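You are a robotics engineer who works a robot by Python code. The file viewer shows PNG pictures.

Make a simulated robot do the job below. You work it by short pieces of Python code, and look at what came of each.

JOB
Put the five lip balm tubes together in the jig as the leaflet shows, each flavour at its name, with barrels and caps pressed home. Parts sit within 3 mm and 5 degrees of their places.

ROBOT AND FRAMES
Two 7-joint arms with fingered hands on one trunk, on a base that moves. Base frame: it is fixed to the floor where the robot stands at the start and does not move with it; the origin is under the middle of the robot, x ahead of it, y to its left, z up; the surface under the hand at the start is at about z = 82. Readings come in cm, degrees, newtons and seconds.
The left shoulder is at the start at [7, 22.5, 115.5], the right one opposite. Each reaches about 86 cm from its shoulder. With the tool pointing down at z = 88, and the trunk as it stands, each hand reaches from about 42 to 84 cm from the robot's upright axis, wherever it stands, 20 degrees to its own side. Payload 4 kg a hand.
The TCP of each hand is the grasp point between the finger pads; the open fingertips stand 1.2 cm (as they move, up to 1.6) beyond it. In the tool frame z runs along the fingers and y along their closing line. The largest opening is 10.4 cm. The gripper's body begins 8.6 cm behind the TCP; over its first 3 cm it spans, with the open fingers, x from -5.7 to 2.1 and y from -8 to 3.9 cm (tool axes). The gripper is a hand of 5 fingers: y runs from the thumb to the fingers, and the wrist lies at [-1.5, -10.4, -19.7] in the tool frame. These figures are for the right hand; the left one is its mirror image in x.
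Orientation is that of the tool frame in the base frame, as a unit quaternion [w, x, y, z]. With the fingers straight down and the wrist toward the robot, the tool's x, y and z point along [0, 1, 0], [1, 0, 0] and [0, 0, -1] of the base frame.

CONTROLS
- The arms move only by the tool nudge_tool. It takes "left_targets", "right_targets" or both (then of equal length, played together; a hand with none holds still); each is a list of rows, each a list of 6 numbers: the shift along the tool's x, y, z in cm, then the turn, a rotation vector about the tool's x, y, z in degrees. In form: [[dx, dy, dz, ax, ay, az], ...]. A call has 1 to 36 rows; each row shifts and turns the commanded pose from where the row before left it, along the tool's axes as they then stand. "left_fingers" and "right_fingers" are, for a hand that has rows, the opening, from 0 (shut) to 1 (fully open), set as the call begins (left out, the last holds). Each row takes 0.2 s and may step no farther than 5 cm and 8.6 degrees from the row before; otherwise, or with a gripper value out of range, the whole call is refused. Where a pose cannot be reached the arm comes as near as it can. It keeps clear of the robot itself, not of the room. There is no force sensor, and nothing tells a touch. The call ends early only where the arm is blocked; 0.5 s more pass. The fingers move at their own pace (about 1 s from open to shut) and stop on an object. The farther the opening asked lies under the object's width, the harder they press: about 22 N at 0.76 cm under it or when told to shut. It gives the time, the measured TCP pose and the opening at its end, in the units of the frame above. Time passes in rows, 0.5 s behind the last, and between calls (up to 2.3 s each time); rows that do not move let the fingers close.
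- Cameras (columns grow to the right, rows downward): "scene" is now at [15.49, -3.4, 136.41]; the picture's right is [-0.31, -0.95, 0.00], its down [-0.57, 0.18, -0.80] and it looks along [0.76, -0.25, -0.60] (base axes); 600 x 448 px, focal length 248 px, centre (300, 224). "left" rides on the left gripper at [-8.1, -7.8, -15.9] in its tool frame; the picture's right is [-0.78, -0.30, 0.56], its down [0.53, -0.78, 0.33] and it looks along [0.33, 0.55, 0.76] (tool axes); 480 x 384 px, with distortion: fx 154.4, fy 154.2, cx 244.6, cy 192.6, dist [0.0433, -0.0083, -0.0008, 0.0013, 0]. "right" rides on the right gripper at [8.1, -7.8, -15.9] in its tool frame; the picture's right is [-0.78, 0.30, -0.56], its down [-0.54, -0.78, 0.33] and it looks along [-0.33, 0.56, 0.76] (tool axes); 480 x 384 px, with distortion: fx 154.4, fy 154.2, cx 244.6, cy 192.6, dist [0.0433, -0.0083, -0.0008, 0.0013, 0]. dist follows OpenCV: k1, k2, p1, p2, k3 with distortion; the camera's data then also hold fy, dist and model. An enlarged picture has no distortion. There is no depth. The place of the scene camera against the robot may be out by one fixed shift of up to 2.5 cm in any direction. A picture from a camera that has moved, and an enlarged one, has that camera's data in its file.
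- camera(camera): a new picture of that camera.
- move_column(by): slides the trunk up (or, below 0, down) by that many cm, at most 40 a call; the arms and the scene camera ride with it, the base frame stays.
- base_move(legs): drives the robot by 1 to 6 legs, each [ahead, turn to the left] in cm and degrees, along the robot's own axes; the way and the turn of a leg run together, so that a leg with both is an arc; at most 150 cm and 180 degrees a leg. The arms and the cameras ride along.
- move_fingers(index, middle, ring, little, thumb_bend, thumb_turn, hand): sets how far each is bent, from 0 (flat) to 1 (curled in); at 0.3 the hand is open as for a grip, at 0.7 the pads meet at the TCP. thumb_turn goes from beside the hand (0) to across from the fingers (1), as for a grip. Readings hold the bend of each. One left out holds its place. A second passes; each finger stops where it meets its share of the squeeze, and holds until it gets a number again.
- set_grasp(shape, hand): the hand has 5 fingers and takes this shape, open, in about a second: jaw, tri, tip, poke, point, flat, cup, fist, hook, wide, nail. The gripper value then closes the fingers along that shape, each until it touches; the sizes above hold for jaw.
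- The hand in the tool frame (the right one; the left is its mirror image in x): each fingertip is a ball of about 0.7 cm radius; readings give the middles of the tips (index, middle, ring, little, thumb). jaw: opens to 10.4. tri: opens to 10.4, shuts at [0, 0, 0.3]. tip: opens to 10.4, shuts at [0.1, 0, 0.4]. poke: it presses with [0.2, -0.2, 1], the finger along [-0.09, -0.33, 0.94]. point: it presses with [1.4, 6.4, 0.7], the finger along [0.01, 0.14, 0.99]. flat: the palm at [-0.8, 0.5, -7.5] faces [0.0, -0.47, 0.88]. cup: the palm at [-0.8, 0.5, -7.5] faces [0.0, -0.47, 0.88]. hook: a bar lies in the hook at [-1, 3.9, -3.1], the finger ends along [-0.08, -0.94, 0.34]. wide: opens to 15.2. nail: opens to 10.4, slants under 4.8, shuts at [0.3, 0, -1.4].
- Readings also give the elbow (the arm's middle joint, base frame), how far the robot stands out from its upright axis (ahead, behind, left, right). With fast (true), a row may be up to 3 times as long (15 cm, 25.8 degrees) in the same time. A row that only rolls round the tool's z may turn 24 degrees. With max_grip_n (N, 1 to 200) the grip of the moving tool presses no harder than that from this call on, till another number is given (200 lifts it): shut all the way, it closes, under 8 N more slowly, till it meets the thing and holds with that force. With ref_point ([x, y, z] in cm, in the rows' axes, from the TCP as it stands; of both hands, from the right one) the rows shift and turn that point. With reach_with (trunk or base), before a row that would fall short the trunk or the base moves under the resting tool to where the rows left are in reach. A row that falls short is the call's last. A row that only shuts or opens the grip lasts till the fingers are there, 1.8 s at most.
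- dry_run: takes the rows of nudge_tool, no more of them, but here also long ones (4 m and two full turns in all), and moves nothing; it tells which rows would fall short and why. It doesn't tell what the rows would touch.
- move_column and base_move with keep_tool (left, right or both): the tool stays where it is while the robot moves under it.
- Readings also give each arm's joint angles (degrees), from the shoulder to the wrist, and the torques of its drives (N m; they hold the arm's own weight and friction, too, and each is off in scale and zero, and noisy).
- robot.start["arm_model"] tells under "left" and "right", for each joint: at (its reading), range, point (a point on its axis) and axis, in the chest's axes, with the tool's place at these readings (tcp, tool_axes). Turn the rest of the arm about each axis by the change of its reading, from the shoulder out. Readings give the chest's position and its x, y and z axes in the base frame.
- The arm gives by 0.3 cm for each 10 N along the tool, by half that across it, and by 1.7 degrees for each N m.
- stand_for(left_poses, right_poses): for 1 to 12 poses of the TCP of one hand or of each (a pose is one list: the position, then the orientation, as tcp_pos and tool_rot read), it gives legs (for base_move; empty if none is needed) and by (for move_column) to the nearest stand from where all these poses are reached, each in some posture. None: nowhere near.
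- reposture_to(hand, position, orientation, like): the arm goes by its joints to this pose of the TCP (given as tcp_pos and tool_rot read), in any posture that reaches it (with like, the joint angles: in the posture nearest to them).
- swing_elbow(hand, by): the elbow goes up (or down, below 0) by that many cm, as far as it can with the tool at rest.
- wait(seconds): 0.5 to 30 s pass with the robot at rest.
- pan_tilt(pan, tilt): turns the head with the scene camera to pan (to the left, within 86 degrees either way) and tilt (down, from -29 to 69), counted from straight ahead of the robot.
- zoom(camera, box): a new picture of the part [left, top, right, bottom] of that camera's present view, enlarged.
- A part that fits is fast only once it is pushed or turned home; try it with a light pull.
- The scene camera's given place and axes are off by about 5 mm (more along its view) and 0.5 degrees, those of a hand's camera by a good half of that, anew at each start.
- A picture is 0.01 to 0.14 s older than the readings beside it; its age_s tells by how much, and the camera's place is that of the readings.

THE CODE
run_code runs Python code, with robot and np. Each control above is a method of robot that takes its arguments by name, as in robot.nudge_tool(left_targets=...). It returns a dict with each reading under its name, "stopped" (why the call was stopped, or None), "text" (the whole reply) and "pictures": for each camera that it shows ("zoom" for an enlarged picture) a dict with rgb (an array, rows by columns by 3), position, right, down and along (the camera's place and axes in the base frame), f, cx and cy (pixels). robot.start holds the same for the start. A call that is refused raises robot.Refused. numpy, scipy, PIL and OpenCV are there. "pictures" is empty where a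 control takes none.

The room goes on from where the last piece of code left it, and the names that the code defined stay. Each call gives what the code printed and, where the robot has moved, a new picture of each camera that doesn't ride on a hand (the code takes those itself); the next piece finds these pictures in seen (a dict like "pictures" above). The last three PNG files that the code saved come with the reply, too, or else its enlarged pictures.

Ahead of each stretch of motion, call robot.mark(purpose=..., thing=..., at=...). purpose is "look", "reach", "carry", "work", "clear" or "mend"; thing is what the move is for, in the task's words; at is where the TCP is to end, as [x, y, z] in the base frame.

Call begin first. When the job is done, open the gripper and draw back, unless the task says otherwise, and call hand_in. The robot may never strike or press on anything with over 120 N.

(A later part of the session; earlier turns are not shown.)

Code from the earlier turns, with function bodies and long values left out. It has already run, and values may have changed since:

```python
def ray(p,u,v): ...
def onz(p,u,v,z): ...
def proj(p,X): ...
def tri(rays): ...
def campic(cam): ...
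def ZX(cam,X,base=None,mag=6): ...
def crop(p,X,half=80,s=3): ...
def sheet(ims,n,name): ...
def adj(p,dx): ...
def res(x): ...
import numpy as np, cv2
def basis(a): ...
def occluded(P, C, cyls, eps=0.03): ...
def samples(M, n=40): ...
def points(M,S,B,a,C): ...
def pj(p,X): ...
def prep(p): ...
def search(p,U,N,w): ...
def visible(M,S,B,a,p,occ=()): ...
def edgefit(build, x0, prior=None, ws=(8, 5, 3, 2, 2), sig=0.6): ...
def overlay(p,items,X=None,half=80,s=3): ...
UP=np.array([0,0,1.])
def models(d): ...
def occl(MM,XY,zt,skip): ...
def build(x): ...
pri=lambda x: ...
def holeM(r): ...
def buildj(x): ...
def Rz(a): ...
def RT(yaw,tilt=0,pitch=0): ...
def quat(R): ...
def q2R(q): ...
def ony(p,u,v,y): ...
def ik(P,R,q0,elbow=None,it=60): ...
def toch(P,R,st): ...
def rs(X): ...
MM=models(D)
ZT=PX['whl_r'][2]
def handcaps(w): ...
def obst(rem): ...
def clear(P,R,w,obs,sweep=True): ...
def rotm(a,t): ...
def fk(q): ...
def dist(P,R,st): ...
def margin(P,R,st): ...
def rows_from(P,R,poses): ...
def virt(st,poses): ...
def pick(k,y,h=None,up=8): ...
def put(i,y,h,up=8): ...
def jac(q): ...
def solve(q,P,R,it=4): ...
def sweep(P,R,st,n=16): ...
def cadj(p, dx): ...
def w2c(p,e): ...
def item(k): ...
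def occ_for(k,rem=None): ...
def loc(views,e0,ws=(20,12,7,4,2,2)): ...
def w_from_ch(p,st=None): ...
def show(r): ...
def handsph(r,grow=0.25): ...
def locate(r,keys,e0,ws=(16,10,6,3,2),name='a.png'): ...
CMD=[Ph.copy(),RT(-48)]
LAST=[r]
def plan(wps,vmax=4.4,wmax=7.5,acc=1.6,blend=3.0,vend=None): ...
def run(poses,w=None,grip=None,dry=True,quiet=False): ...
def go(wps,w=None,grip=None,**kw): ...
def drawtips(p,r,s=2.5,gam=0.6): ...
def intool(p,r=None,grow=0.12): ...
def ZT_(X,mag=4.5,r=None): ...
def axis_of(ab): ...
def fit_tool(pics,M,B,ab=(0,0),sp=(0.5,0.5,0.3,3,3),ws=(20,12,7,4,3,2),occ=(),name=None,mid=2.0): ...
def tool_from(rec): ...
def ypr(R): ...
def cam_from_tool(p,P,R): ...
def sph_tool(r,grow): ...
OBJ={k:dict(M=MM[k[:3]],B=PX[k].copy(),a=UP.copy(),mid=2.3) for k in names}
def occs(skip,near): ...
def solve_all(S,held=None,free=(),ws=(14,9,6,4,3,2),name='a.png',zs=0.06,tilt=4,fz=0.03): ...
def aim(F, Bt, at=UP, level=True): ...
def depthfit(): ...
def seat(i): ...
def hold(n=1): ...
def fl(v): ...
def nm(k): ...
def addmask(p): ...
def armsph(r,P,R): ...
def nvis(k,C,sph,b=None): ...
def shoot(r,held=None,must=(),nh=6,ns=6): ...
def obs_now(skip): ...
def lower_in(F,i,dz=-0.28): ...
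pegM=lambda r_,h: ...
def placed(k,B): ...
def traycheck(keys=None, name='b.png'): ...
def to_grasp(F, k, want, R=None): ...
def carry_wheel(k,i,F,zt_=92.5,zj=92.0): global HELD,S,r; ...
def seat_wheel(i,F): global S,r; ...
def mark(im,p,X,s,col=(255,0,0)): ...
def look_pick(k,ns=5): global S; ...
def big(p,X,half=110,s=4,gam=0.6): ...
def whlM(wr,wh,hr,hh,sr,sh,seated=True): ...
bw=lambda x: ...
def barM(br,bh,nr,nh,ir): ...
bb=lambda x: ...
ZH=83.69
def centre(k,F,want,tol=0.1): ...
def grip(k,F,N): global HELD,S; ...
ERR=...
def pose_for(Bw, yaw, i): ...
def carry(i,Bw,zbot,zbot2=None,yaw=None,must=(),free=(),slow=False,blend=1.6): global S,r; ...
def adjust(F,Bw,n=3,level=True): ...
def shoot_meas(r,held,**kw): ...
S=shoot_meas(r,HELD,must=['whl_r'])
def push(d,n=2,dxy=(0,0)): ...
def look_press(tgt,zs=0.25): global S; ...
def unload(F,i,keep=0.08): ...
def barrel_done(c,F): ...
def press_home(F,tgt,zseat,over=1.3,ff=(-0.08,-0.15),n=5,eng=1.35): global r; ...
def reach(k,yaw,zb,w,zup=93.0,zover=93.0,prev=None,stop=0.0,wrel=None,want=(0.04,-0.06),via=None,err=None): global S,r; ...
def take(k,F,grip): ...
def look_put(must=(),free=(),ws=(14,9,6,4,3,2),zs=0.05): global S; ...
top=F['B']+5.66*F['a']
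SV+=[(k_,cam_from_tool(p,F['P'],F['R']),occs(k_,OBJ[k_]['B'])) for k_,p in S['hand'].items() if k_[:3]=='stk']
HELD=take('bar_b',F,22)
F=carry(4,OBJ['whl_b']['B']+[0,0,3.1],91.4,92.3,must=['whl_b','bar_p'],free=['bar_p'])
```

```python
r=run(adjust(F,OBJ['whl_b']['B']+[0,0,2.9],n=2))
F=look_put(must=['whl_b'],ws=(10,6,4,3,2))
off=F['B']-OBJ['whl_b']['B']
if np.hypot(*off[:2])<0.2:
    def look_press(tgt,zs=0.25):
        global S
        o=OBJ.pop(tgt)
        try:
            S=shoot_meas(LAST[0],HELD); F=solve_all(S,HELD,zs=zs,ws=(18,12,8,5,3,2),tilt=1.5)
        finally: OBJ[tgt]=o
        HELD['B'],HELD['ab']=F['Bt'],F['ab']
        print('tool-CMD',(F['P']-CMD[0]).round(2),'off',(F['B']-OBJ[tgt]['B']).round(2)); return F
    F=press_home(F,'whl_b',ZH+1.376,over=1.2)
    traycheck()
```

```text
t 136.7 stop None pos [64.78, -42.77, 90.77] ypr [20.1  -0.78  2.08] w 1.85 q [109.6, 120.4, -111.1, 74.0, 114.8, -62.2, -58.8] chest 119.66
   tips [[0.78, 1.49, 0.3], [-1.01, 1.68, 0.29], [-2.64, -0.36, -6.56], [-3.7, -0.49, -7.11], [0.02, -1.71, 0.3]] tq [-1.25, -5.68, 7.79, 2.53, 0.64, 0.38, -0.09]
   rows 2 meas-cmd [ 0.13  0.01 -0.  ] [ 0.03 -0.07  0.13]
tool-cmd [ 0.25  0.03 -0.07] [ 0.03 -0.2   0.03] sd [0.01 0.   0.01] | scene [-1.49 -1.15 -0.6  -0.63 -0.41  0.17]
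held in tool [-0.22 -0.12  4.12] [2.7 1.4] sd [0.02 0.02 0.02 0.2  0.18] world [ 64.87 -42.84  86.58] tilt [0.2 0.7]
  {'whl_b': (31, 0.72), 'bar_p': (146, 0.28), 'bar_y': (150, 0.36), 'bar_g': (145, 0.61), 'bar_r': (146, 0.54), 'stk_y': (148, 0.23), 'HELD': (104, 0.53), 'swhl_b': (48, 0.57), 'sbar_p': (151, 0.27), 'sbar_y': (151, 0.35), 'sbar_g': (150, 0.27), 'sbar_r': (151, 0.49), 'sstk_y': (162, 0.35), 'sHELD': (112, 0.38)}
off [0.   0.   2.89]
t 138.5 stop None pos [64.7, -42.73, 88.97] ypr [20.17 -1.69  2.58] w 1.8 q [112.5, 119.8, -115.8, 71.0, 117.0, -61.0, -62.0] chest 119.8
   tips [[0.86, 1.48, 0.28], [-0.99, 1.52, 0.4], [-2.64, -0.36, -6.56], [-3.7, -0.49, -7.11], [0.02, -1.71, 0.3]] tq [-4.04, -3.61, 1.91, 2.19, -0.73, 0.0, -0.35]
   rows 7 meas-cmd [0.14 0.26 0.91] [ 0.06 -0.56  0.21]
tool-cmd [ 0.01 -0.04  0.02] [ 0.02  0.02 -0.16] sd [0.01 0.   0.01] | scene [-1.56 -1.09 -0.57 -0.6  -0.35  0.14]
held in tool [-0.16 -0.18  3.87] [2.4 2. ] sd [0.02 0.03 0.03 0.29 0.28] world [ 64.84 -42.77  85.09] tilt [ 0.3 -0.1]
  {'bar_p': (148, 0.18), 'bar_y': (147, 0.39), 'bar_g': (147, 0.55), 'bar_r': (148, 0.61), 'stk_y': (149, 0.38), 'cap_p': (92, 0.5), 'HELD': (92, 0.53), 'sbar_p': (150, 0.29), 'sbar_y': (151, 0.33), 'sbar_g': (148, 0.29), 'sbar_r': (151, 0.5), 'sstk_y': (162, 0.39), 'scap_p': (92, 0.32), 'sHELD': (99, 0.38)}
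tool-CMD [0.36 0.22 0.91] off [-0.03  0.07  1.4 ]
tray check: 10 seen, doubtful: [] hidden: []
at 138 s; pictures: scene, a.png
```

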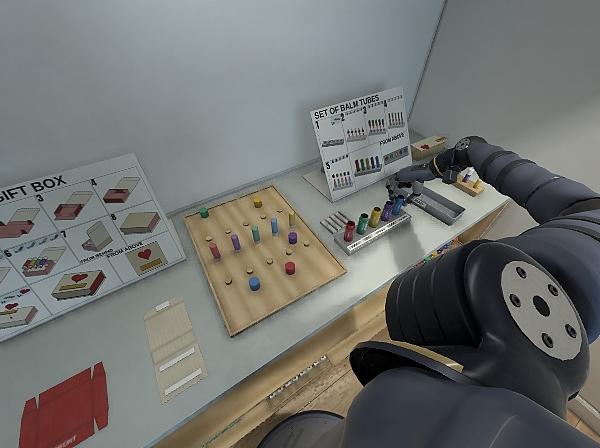

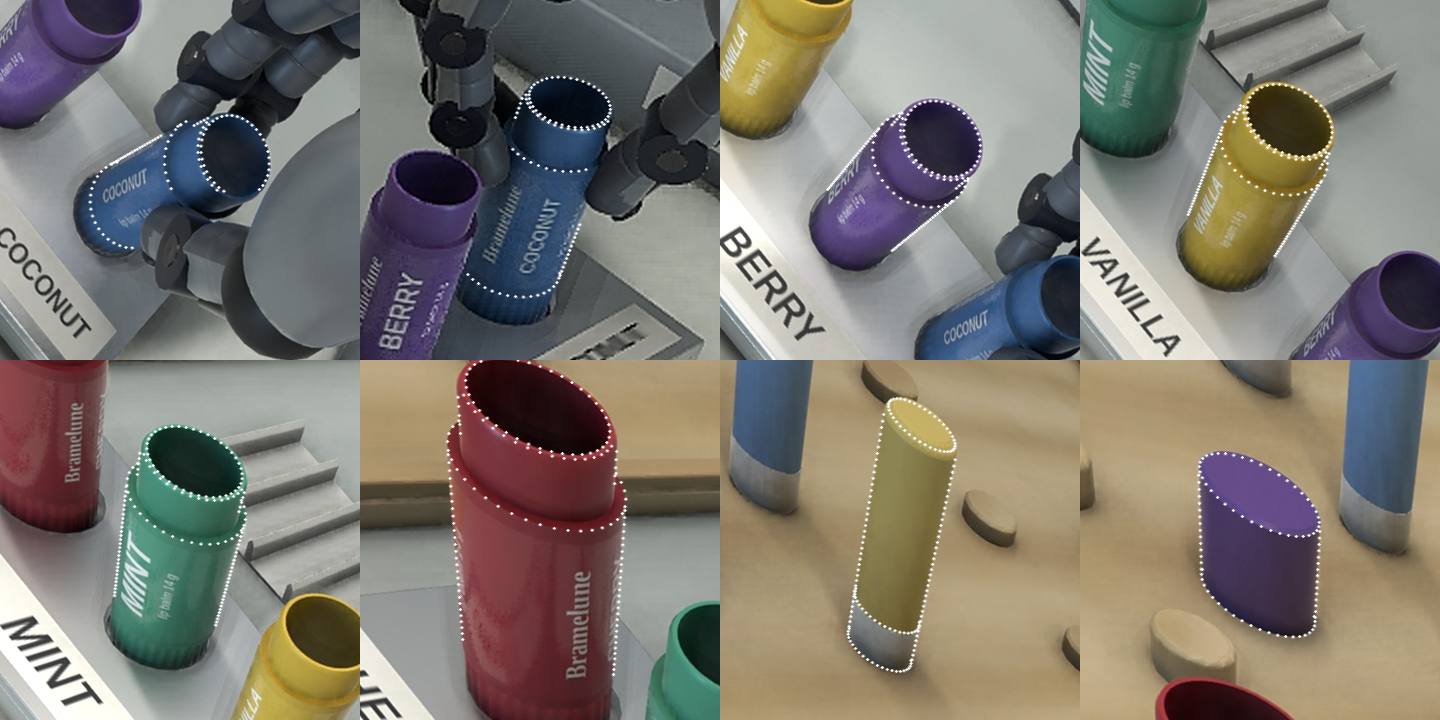

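```python
def stkM(kr,cr_,ch,h1,r2,h2):
    return dict(cyl=[(cr_,0,ch),(kr,ch,h1),(r2,h1,h2)],circ=[(cr_,0.03),(0.5*(kr+cr_),ch),(kr,h1),(r2,h2)],side=[(cr_,0.1,ch-0.1),(kr,ch+0.1,h1-0.05)])
ks=sorted(set(k_ for k_,_,_ in SV))
x0=np.r_[0.915,0.92,1.25,5.95,0.76,6.15,np.concatenate([OBJ[k_]['B'][:2] for k_ in ks]),np.zeros(2*len(SV))]
def bs(x):
    out=[]
    for j,(k_,p,o) in enumerate(SV):
        q=dict(p); d=x[6+2*len(ks)+2*j:][:2]; q['cx']=p['cx']+d[0]; q['cy']=p['cy']+d[1]
        out.append((q,stkM(*x[:6]),np.r_[x[6+2*ks.index(k_):][:2],ZT],UP,o))
    return out
x,sd,info=edgefit(bs,x0,lambda x:x[6+2*len(ks):]/0.7,ws=(5,3,2,2)); print(x[:6].round(3),(x[6:16]-x0[6:16]).round(2),info)
xs=x; B=bs(x)
sel=[j for j,(k_,p,o) in enumerate(SV) if p['f']<1200][-6:]
sheet([overlay(B[j][0],[B[j][1:]],B[j][2]+[0,0,3.3],130,2) for j in sel],3,'a.png')
sheet([big(SV[j][1],OBJ[SV[j][0]]['B']+[0,0,3.2],130,2.5) for j in sel[1:5]],2,'b.png')
```

```text
[0.92  0.924 1.221 6.006 0.751 6.221] [ 0.01  0.    0.01 -0.01 -0.04  0.04  0.    0.   -0.03  0.01] [(60, 0.17), (167, 0.35), (176, 0.36), (194, 0.25), (189, 0.26), (159, 0.37), (174, 0.38), (176, 0.46), (193, 0.42), (167, 0.37), (174, 0.45), (192, 0.32), (172, 0.31), (156, 0.33)]
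at 138 s; pictures: a.png, b.png
```

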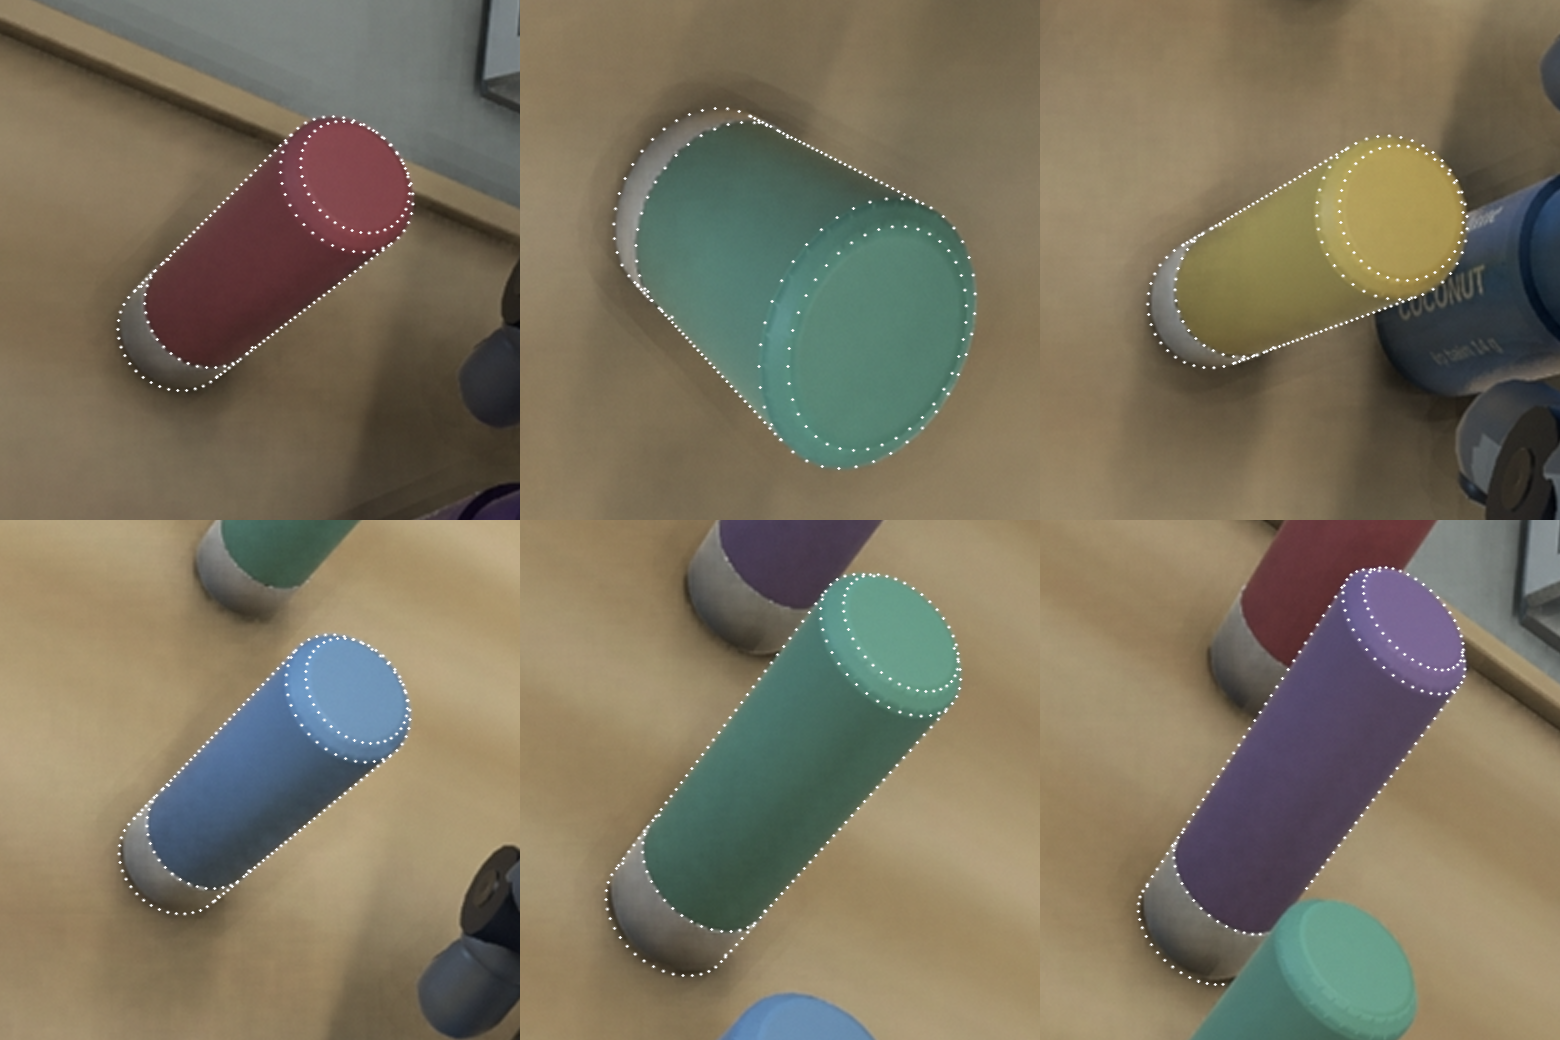

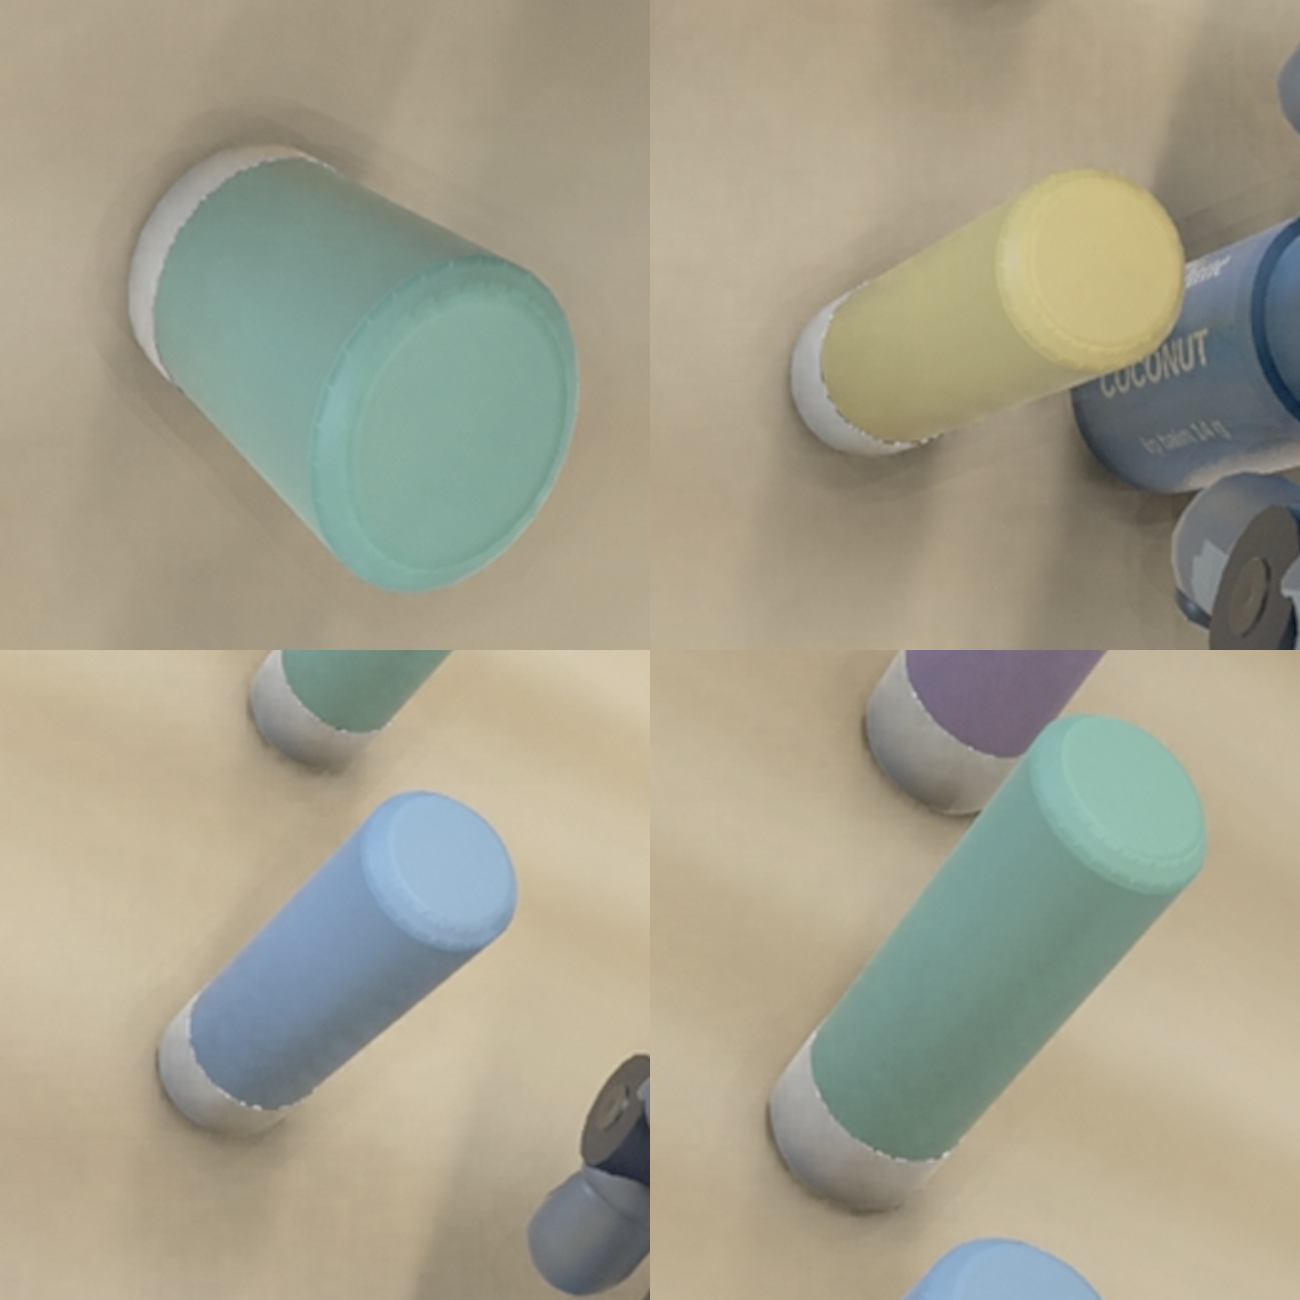

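```python
MM['stk']=stkM(*xs[:6])
for j,k_ in enumerate(ks): OBJ[k_]['B'][:2]=xs[6+2*j:8+2*j]; OBJ[k_]['M']=MM['stk']
unload(F,4); barrel_done('b',F)
F=reach('stk_r',30,5.9,3.1,zup=93.6,zover=92.8,prev='bar_b',wrel=3.8,want=(0.04,-0.12),err=np.array([0.25,0.25,-0.03]))
```

```text
t 145.0 stop None pos [83.22, 10.69, 88.92] ypr [30.25 -0.2   0.11] w 3.07 q [90.3, 58.5, -111.9, 106.7, 52.9, -41.4, 52.5] chest 120.36
   tips [[0.89, 2.34, 0.35], [-0.95, 2.33, 0.37], [-2.52, -0.65, -5.52], [-3.69, -0.79, -6.17], [-0.05, -2.42, 0.24]] tq [12.5, 0.28, 7.61, 2.34, -0.33, 0.67, -0.12]
   rows 19 meas-cmd [0.04 0.15 0.16] [ 0.2  -0.11  0.25]
tool-cmd [0.16 0.25 0.15] [ 0.29 -0.15  0.36] sd [0.01 0.01 0.01] | scene [-1.6  -1.1  -0.43 -0.62 -0.31 -0.01]
  stk_r [83.35 10.76 82.82] moved [ 0.04 -0.01 -0.01] tilt [-0.4 -0.1]
  {'stk_r': (181, 0.4), 'stk_p': (123, 0.37), 'stk_g': (180, 0.34), 'cap_b': (82, 0.43), 'stk_b': (173, 0.42), 'sstk_r': (107, 0.38), 'sstk_p': (197, 0.18), 'sstk_g': (191, 0.22), 'scap_b': (92, 0.35), 'sstk_b': (194, 0.19)}
part in tool [-0.05 -0.04  6.08]
at 145 s; pictures: scene, a.png
```

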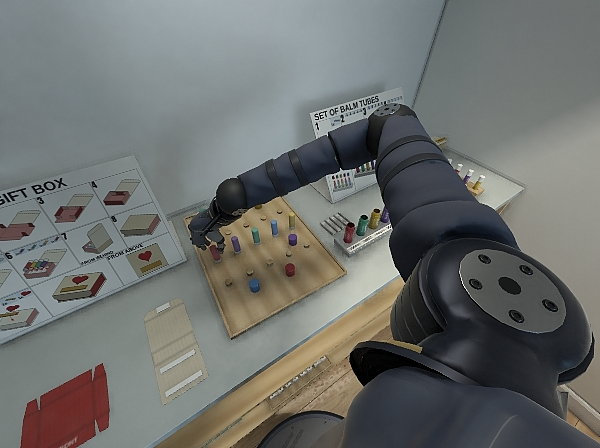

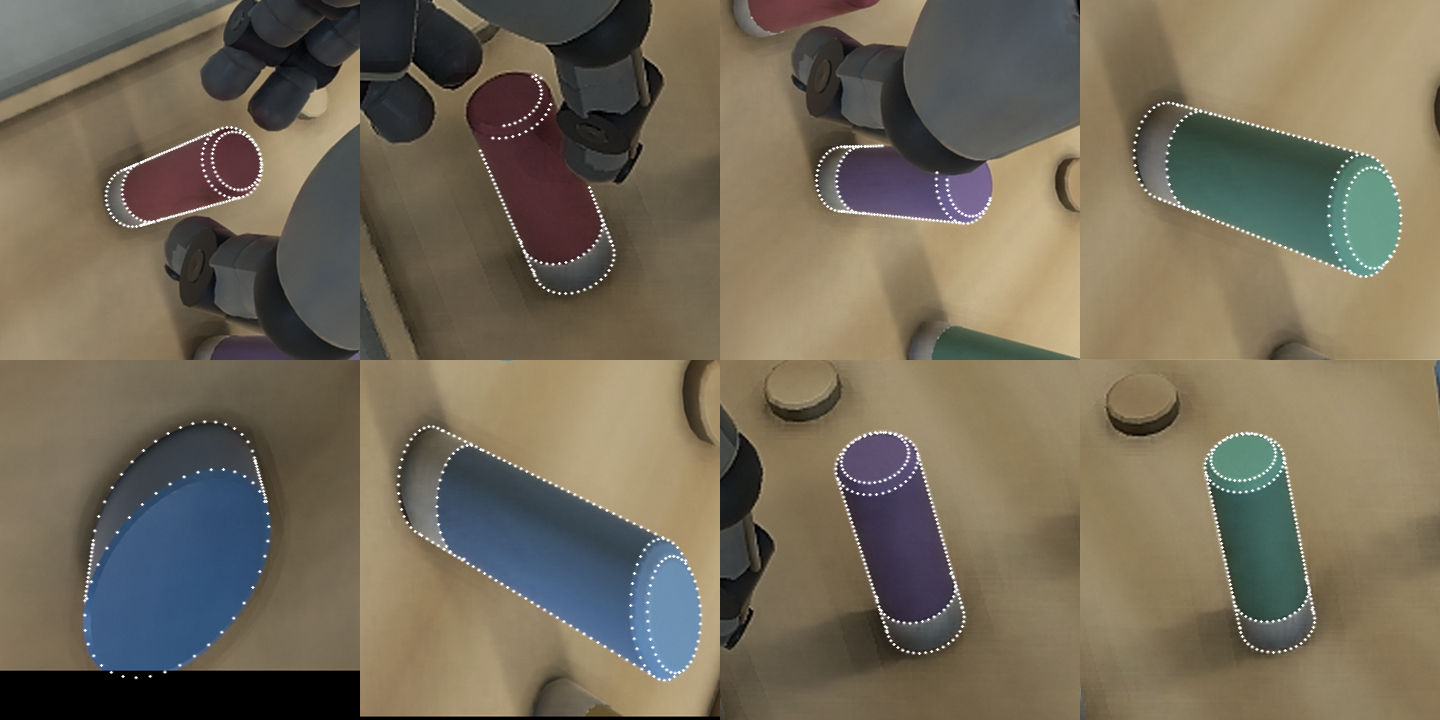

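```python
F=centre('stk_r',F,[0.04,-0.1,5.9],tol=0.1)
F=grip('stk_r',F,6)
```

```text
tool-cmd [0.16 0.2  0.16] [ 0.31 -0.21  0.35] sd [0.01 0.01 0.01] | scene [-1.61 -1.11 -0.49 -0.61 -0.31 -0.  ]
  stk_r [83.34 10.78 82.83] moved [-0.01  0.01 -0.01] tilt [-0.3 -0.1]
  {'stk_r': (182, 0.45), 'stk_p': (124, 0.28), 'stk_g': (183, 0.37), 'cap_b': (82, 0.35), 'stk_b': (176, 0.4)}
part in tool [ 0.09 -0.07  5.91]
t 147.1 stop None pos [83.23, 10.48, 88.76] ypr [30.25 -0.2   0.11] w 1.05 q [90.1, 58.5, -111.9, 106.5, 52.8, -41.1, 52.4] chest 120.36
   tips [[0.9, 1.34, 0.45], [-0.81, 1.28, 0.45], [-2.52, -0.71, -5.93], [-3.54, -0.82, -6.58], [-0.01, -1.35, 0.24]] tq [12.8, 0.32, 7.41, 2.14, -0.17, 0.56, -0.17]
   rows 2 meas-cmd [-0.04 -0.02  0.17] [ 0.2  -0.11  0.25]
tool-cmd [0.14 0.21 0.15] [ 0.28 -0.22  0.36] sd [0.01 0.01 0.01] | scene [-1.6  -1.11 -0.43 -0.62 -0.32 -0.01]
held in tool [ 0.01 -0.05  5.91] [0.5 1.2] sd [0.02 0.02 0.04 0.19 0.2 ] world [83.39 10.72 82.83] tilt [0.5 0.8]
  {'stk_p': (142, 0.29), 'stk_g': (184, 0.35), 'cap_b': (83, 0.52), 'stk_b': (177, 0.41), 'HELD': (121, 0.51), 'sstk_p': (196, 0.16), 'sstk_g': (190, 0.23), 'scap_b': (92, 0.36), 'sstk_b': (193, 0.18), 'sHELD': (94, 0.42)}
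at 147 s; pictures: scene, a.png
```

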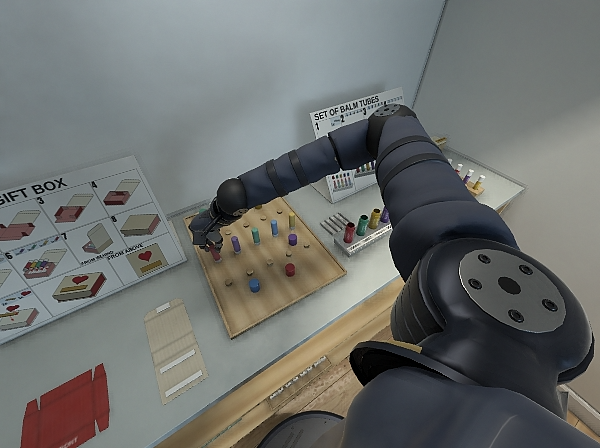

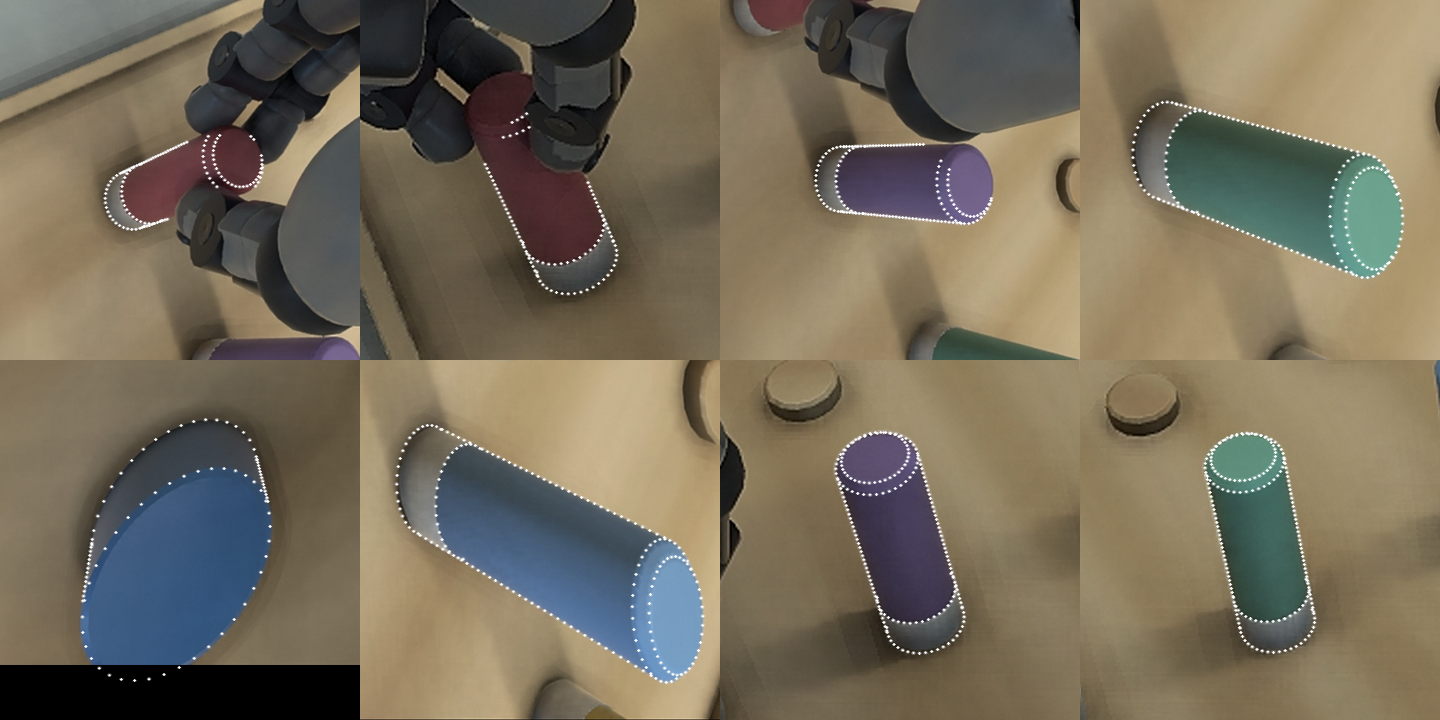

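```python
def rim(c): o=OBJ['bar_'+c]; return o['B']+5.66*o['a']
ERR[0]=np.array([0.2,0.05,0.0]); ERR[1]=np.array([0.2,0.05,0.05])
F=carry(0,rim('r')+[0,0,0.7],91.5,93.0,must=['bar_r','bar_g','bar_b'],free=['bar_r','bar_b'],blend=1.2)
print('off rim',(F['B']-rim('r')).round(2))
```

```text
t 150.5 stop None pos [65.86, -22.72, 97.27] ypr [19.95 -1.23  0.44] w 1.08 q [104.5, 127.5, -103.4, 120.4, 90.3, -55.7, -13.6] chest 120.61
   tips [[0.87, 1.14, 0.39], [-0.81, 1.28, 0.45], [-2.5, -0.44, -6.59], [-3.7, -0.47, -7.15], [-0.01, -1.35, 0.24]] tq [-1.48, -3.86, 7.41, 2.98, 0.19, 0.92, -0.07]
   rows 15 meas-cmd [ 0.01  0.17 -0.07] [-0.05 -0.08 -0.05]
tool-cmd [ 0.1   0.03 -0.08] [-0.06 -0.14 -0.14] sd [0.01 0.01 0.01] | scene [-1.65 -1.13 -0.48 -0.63 -0.28  0.15]
held in tool [ 0.11 -0.13  5.85] [-0.3  1.4] sd [0.02 0.01 0.03 0.19 0.21] world [ 65.89 -22.71  91.41] tilt [ 0.3 -0.7]
  bar_r [ 66.07 -22.74  85.06] moved [-0.03  0.01 -0.  ] tilt [0.2 0. ]
  bar_b [ 64.82 -42.79  85.06] moved [-0.02 -0.02 -0.01] tilt [ 0.4 -0.4]
  {'bar_r': (125, 0.23), 'bar_g': (144, 0.24), 'bar_b': (133, 0.29), 'bar_y': (148, 0.59), 'bar_p': (146, 0.45), 'cap_p': (92, 0.41), 'HELD': (114, 0.46), 'sbar_r': (135, 0.5), 'sbar_g': (151, 0.37), 'sbar_b': (89, 0.41), 'sbar_y': (152, 0.38), 'sbar_p': (151, 0.24), 'scap_p': (91, 0.24), 'sHELD': (130, 0.28)}
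off [-0.18  0.03  6.34]
off rim [-0.19  0.03  0.68]
at 151 s; pictures: scene, a.png
```

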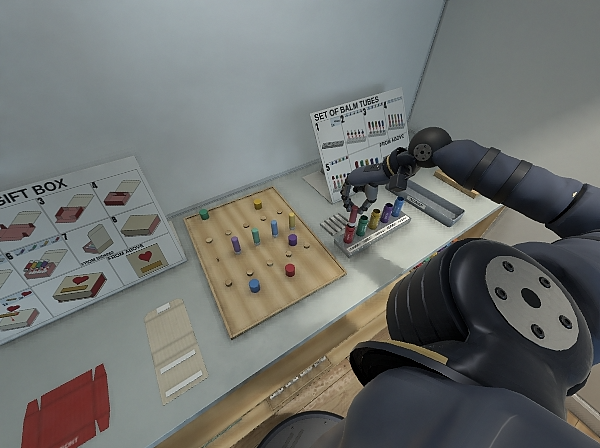

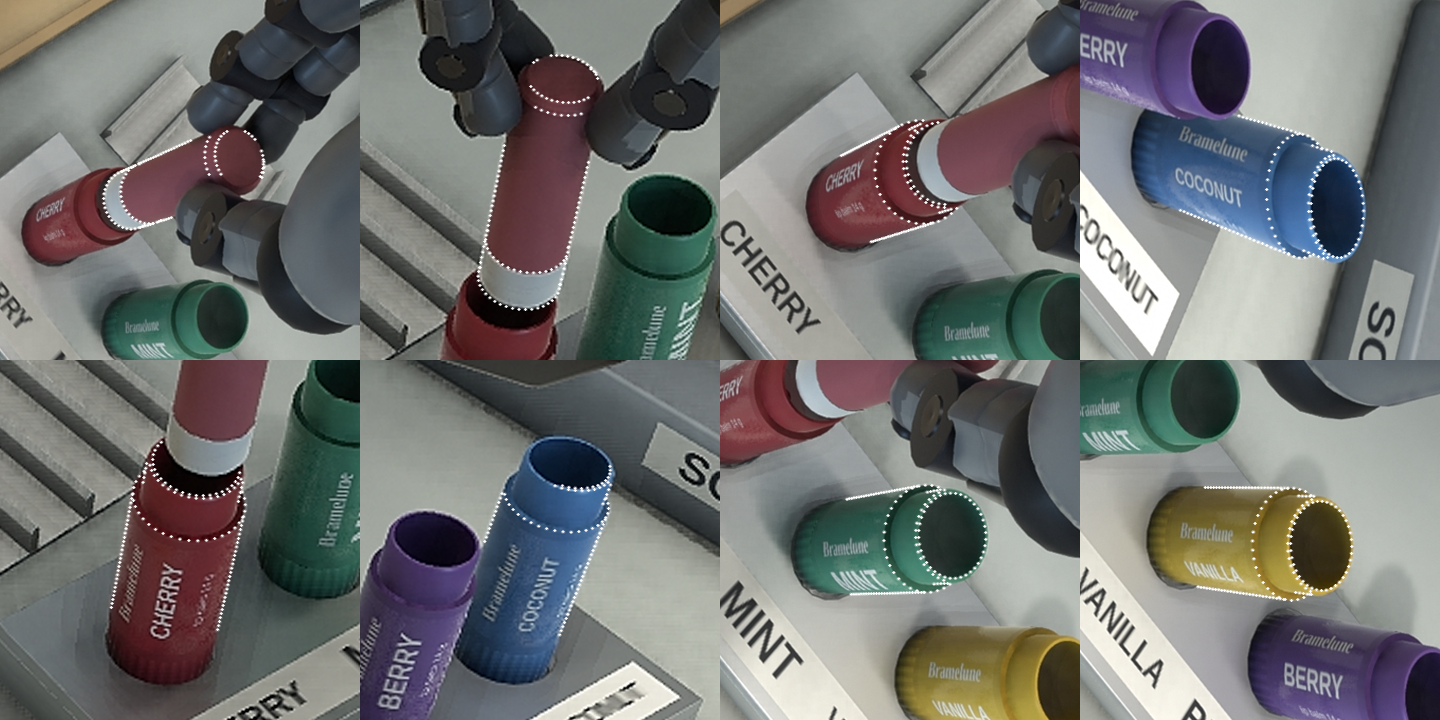

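```python
r=run(adjust(F,rim('r')+[0,0,0.22],n=2))
F=look_put(must=['bar_r','bar_g'],free=['bar_r'],ws=(8,5,3,2))
print('off rim',(F['B']-rim('r')).round(2))
```

```text
t 151.2 stop None pos [66.17, -22.92, 96.78] ypr [19.95 -1.4   0.  ] w 1.08 q [104.8, 127.4, -103.9, 120.6, 89.5, -55.1, -13.2] chest 120.18
   tips [[0.87, 1.14, 0.39], [-0.87, 1.24, 0.46], [-2.5, -0.44, -6.59], [-3.7, -0.47, -7.15], [-0.01, -1.35, 0.24]] tq [-1.46, -3.04, 7.12, 2.91, 0.22, 0.99, -0.16]
   rows 2 meas-cmd [ 0.16 -0.08 -0.1 ] [ 0.26 -0.04 -0.06]
tool-cmd [ 0.16  0.11 -0.05] [ 0.27 -0.21 -0.11] sd [0.01 0.01 0.01] | scene [-1.61 -1.15 -0.53 -0.66 -0.31  0.1 ]
held in tool [ 0.11 -0.14  5.83] [-0.2  1.4] sd [0.02 0.01 0.03 0.19 0.19] world [ 66.15 -22.63  90.99] tilt [-0.1 -0.2]
  bar_r [ 66.04 -22.71  85.07] moved [-0.03  0.02  0.  ] tilt [ 0.3 -0.1]
  {'bar_r': (126, 0.28), 'bar_g': (144, 0.25), 'bar_y': (147, 0.64), 'bar_p': (147, 0.48), 'cap_p': (92, 0.54), 'stk_y': (190, 0.37), 'HELD': (112, 0.44), 'sbar_r': (132, 0.54), 'sbar_g': (152, 0.38), 'sbar_y': (152, 0.39), 'sbar_p': (144, 0.28), 'scap_p': (91, 0.34), 'sstk_y': (195, 0.26), 'sHELD': (132, 0.37)}
off [0.11 0.08 5.93]
off rim [0.08 0.09 0.27]
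at 151 s; pictures: scene, a.png
```

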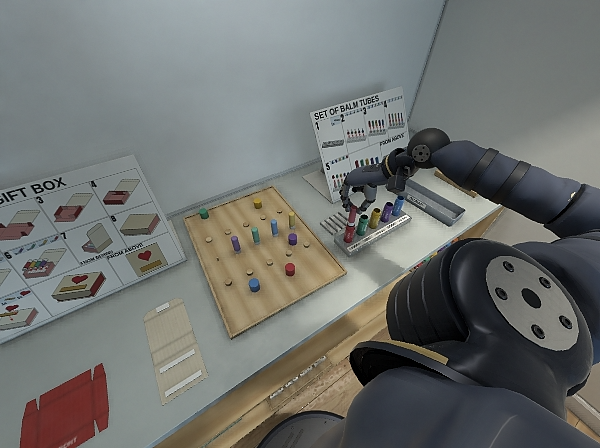

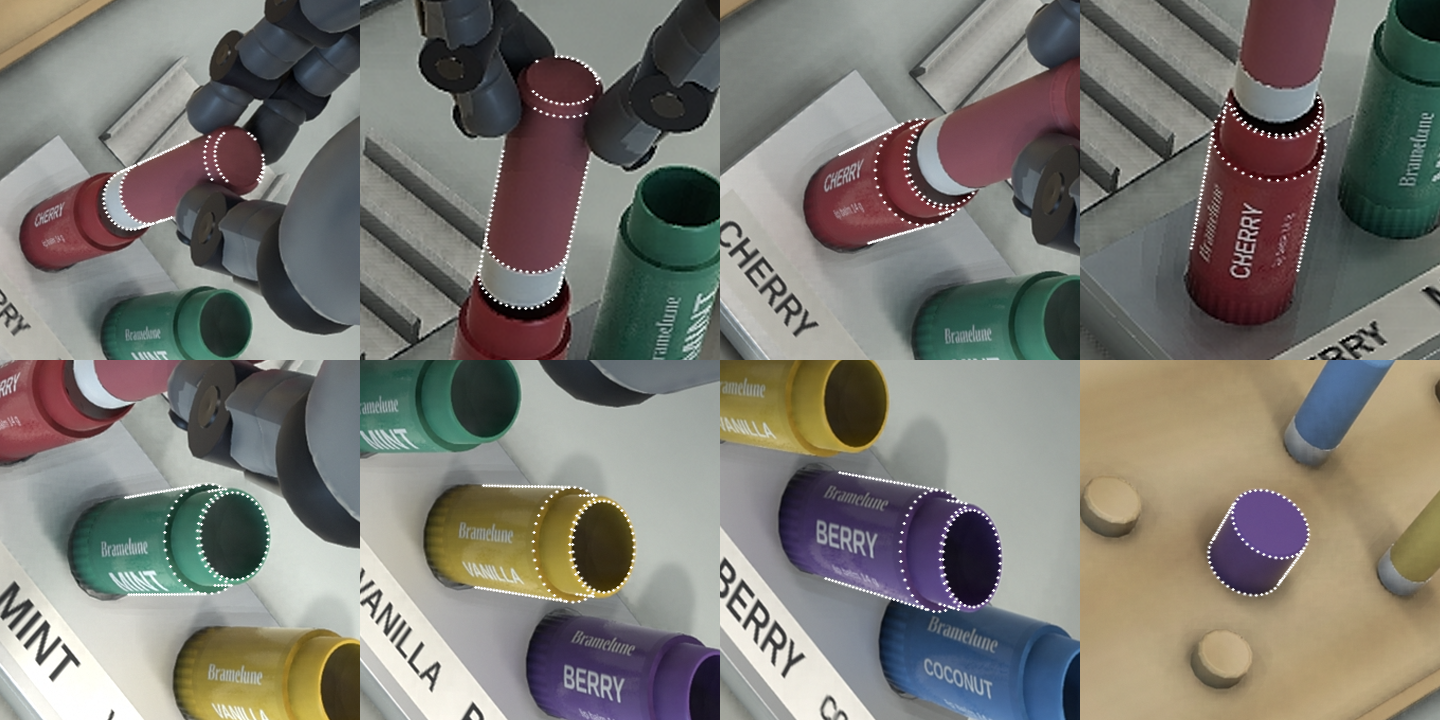

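```python
P,R=aim(F,rim('r')+[0.01,0.01,-0.6],level=False)
r=run([(P+[0,0,0.75],R),(P+[0,0,0.5],R),(P,R)])
def look_in(c,zs=0.2):
    global S
    S=shoot(LAST[0],HELD,must=['bar_'+c]); F=solve_all(S,HELD,free=['bar_'+c],zs=zs,ws=(14,9,6,4,3,2),fz=0.02)
    HELD['B'],HELD['ab']=F['Bt'],F['ab']; B,a=F['free']['bar_'+c]
    print('off rim',(F['B']-(B+5.66*a)).round(2)); return F
F=look_in('r')
```

```text
t 152.2 stop None pos [65.99, -22.79, 95.99] ypr [19.95 -1.4   0.  ] w 1.06 q [104.6, 127.6, -105.3, 120.5, 89.0, -53.8, -13.7] chest 120.18
   tips [[0.87, 1.14, 0.39], [-0.89, 1.26, 0.41], [-2.5, -0.44, -6.59], [-3.7, -0.47, -7.15], [-0.01, -1.35, 0.24]] tq [-1.56, -3.65, 7.23, 2.59, 0.24, 0.95, -0.13]
   rows 3 meas-cmd [ 0.05  0.13 -0.02] [ 0.26 -0.04 -0.06]
tool-cmd [0.11 0.14 0.02] [ 0.27 -0.22 -0.1 ] sd [0.01 0.01 0.01] | scene [-1.59 -1.14 -0.55 -0.64 -0.33  0.08]
held in tool [ 0.08 -0.14  5.85] [-0.4  1.4] sd [0.02 0.02 0.04 0.24 0.25] world [ 66.04 -22.71  90.18] tilt [-0.1 -0.4]
  bar_r [ 66.01 -22.7   85.06] moved [-0.04  0.01 -0.  ] tilt [ 1.  -0.4]
  {'bar_r': (113, 0.33), 'bar_g': (139, 0.29), 'bar_y': (148, 0.59), 'bar_p': (144, 0.51), 'cap_p': (92, 0.57), 'stk_y': (190, 0.38), 'HELD': (86, 0.31), 'sbar_r': (118, 0.47), 'sbar_g': (140, 0.29), 'sbar_y': (152, 0.35), 'sbar_p': (104, 0.25), 'scap_p': (91, 0.38), 'sstk_y': (195, 0.24), 'sHELD': (108, 0.18)}
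off rim [-0.06  0.04 -0.54]
at 152 s; pictures: scene, a.png
```

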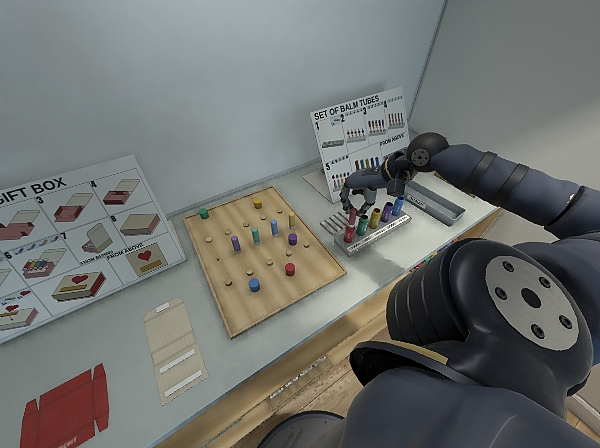

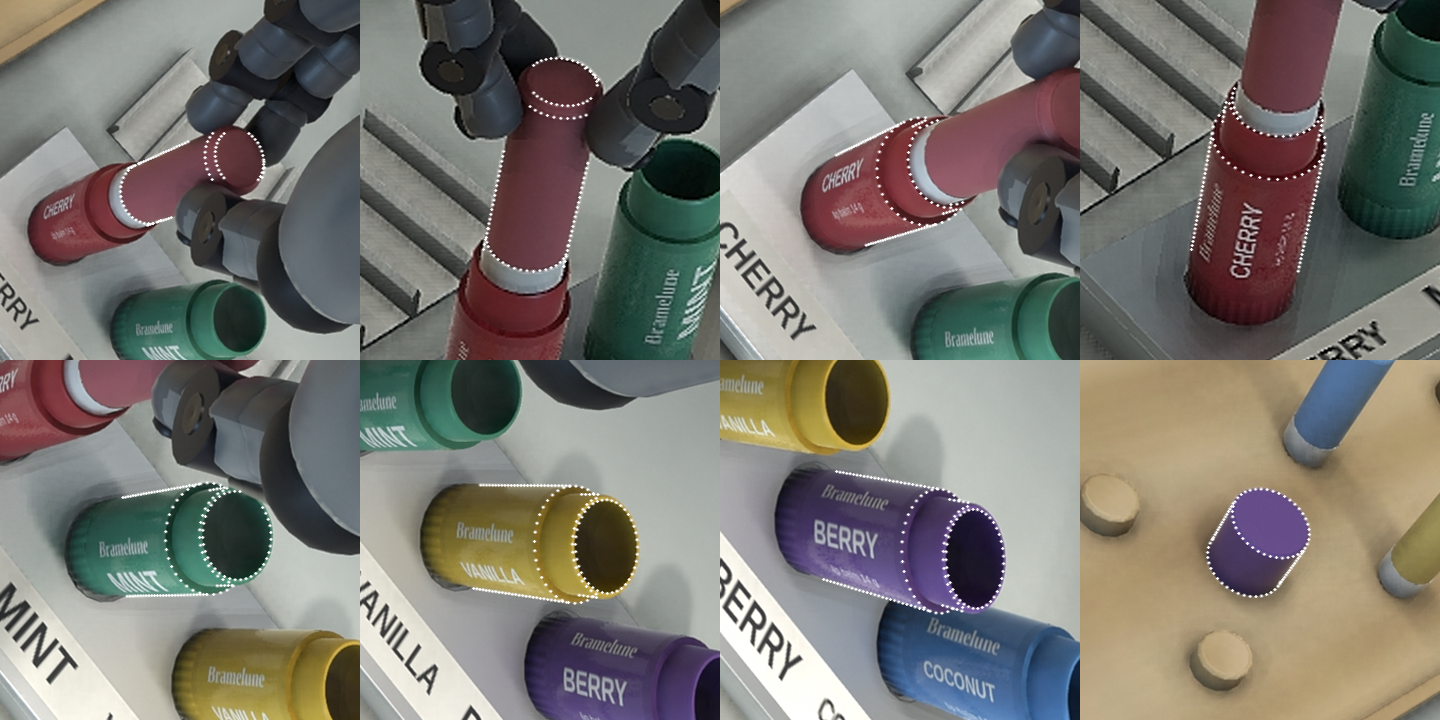

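```python
def slide_in(F,c,ztcp=91.72):
    global r
    d=F['P'][2]-ztcp
    r=go([(CMD[0]-[0,0,d],CMD[1])],vmax=0.9,acc=0.6,vend=0.3)
    return look_in(c)
F=slide_in(F,'r')
print('stick top',(F['B']+6.22*F['a']).round(2))
```

```text
t 153.8 stop None pos [65.92, -22.84, 91.63] ypr [20.04 -1.49  0.07] w 1.07 q [105.7, 127.4, -114.3, 118.5, 85.5, -46.8, -15.3] chest 120.38
   tips [[0.87, 1.14, 0.39], [-0.89, 1.26, 0.41], [-2.5, -0.44, -6.59], [-3.7, -0.47, -7.15], [-0.01, -1.35, 0.24]] tq [-1.09, -3.7, 6.46, 2.85, 0.22, 0.62, -0.24]
   rows 7 meas-cmd [-0.02  0.08 -0.07] [ 0.36 -0.11  0.04]
tool-cmd [0.16 0.16 0.01] [ 0.14 -0.24 -0.17] sd [0.01 0.01 0.01] | scene [-1.52 -1.18 -0.34 -0.68 -0.39  0.03]
held in tool [ 0.09 -0.12  5.8 ] [-0.1  1. ] sd [0.13 0.17 0.06 1.14 1.57] world [ 66.11 -22.69  85.91] tilt [-0.5 -0.1]
  bar_r [ 66.1  -22.74  85.06] moved [ 0.05 -0.02 -0.  ] tilt [0.1 0.1]
  {'bar_r': (75, 0.23), 'bar_y': (148, 0.6), 'bar_p': (141, 0.4), 'cap_p': (92, 0.46), 'stk_y': (187, 0.53), 'cap_r': (92, 0.83), 'HELD': (36, 0.42), 'sbar_r': (85, 0.38), 'scap_p': (92, 0.26), 'sstk_y': (194, 0.29), 'scap_r': (92, 0.39), 'sstk_b': (196, 0.24), 'sstk_g': (192, 0.17), 'sHELD': (46, 0.28)}
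off rim [ 0.    0.04 -4.82]
stick top [ 66.05 -22.69  92.13]
at 154 s; pictures: scene, a.png
```

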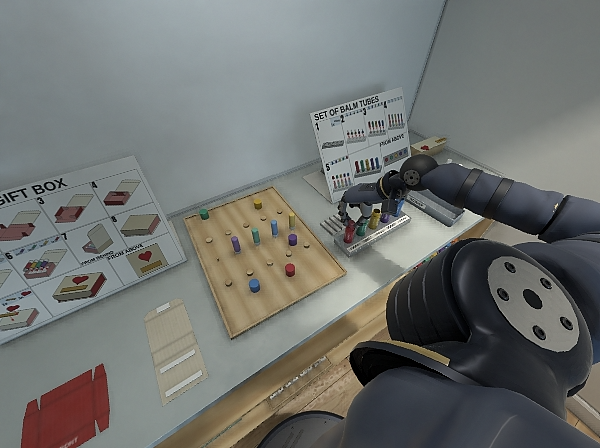

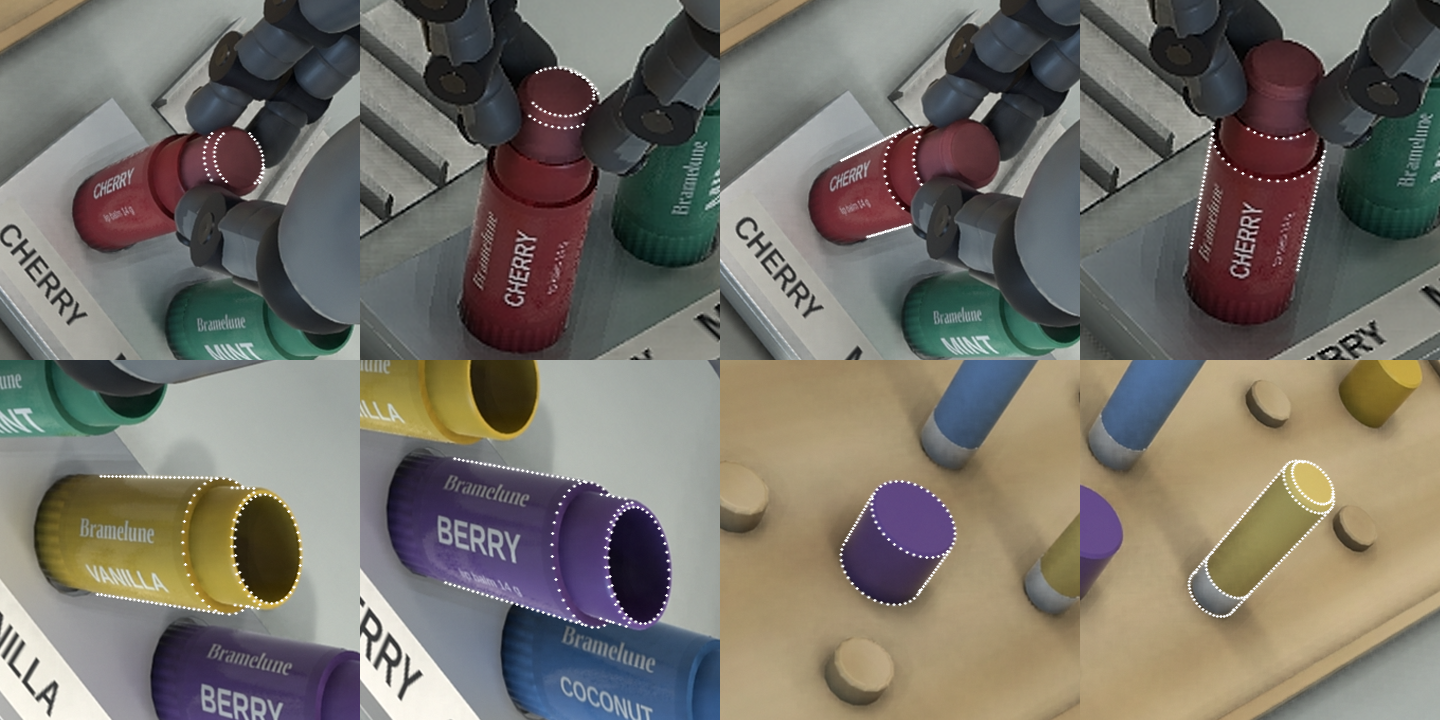

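```python
MM['stkS']=dict(cyl=[(0.92,0,6.0),(0.75,6.0,6.22)],circ=[(0.92,6.006),(0.751,6.221)],side=[(0.92,5.35,5.95)])
def release_stick(c):
    global r,S
    robot.mark(purpose='clear',thing=nm('stk_'+c),at=fl(CMD[0]+[0,0,3]))
    r=run(hold(1),w=3.1,dry=False,quiet=True)
    o=OBJ['bar_'+c]; OBJ['stk_'+c]=dict(M=MM['stkS'],B=np.r_[rim(c)[:2],85.5],a=UP.copy(),mid=5.0)
    S=shoot(r,None,must=['stk_'+c,'bar_'+c]); F=solve_all(S,None,free=['stk_'+c,'bar_'+c],fz=0.25)
    for k_,(B,a) in F['free'].items(): OBJ[k_]['B']=B; OBJ[k_]['a']=a
    o=OBJ['stk_'+c]; print('stick top',(o['B']+6.22*o['a']).round(2),'above rim',(o['B']+6.22*o['a']-rim(c)).round(2)); return F
F=release_stick('r')
traycheck()
```

```text
tool-cmd [ 0.14  0.11 -0.02] [ 0.3  -0.05 -0.11] sd [0.01 0.01 0.01] | scene [-1.49 -1.21 -0.35 -0.7  -0.42  0.05]
  stk_r [ 66.14 -22.77  85.44] moved [ 0.06 -0.05 -0.06] tilt [ 0.2 -0.1]
  bar_r [ 66.13 -22.78  84.98] moved [ 0.09 -0.06 -0.09] tilt [0.3 0.2]
  {'bar_r': (95, 0.45), 'stk_r': (76, 0.32), 'bar_y': (146, 0.4), 'bar_p': (142, 0.4), 'cap_p': (91, 0.56), 'stk_y': (184, 0.36), 'sbar_r': (120, 0.39), 'sstk_r': (87, 0.25), 'scap_p': (92, 0.23), 'sstk_y': (194, 0.26), 'scap_r': (92, 0.4), 'sstk_b': (196, 0.27)}
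stick top [ 66.15 -22.78  91.66] above rim [-0.   -0.02  1.02]
tray check: 9 seen, doubtful: [] hidden: []
at 155 s; pictures: scene, a.png
```

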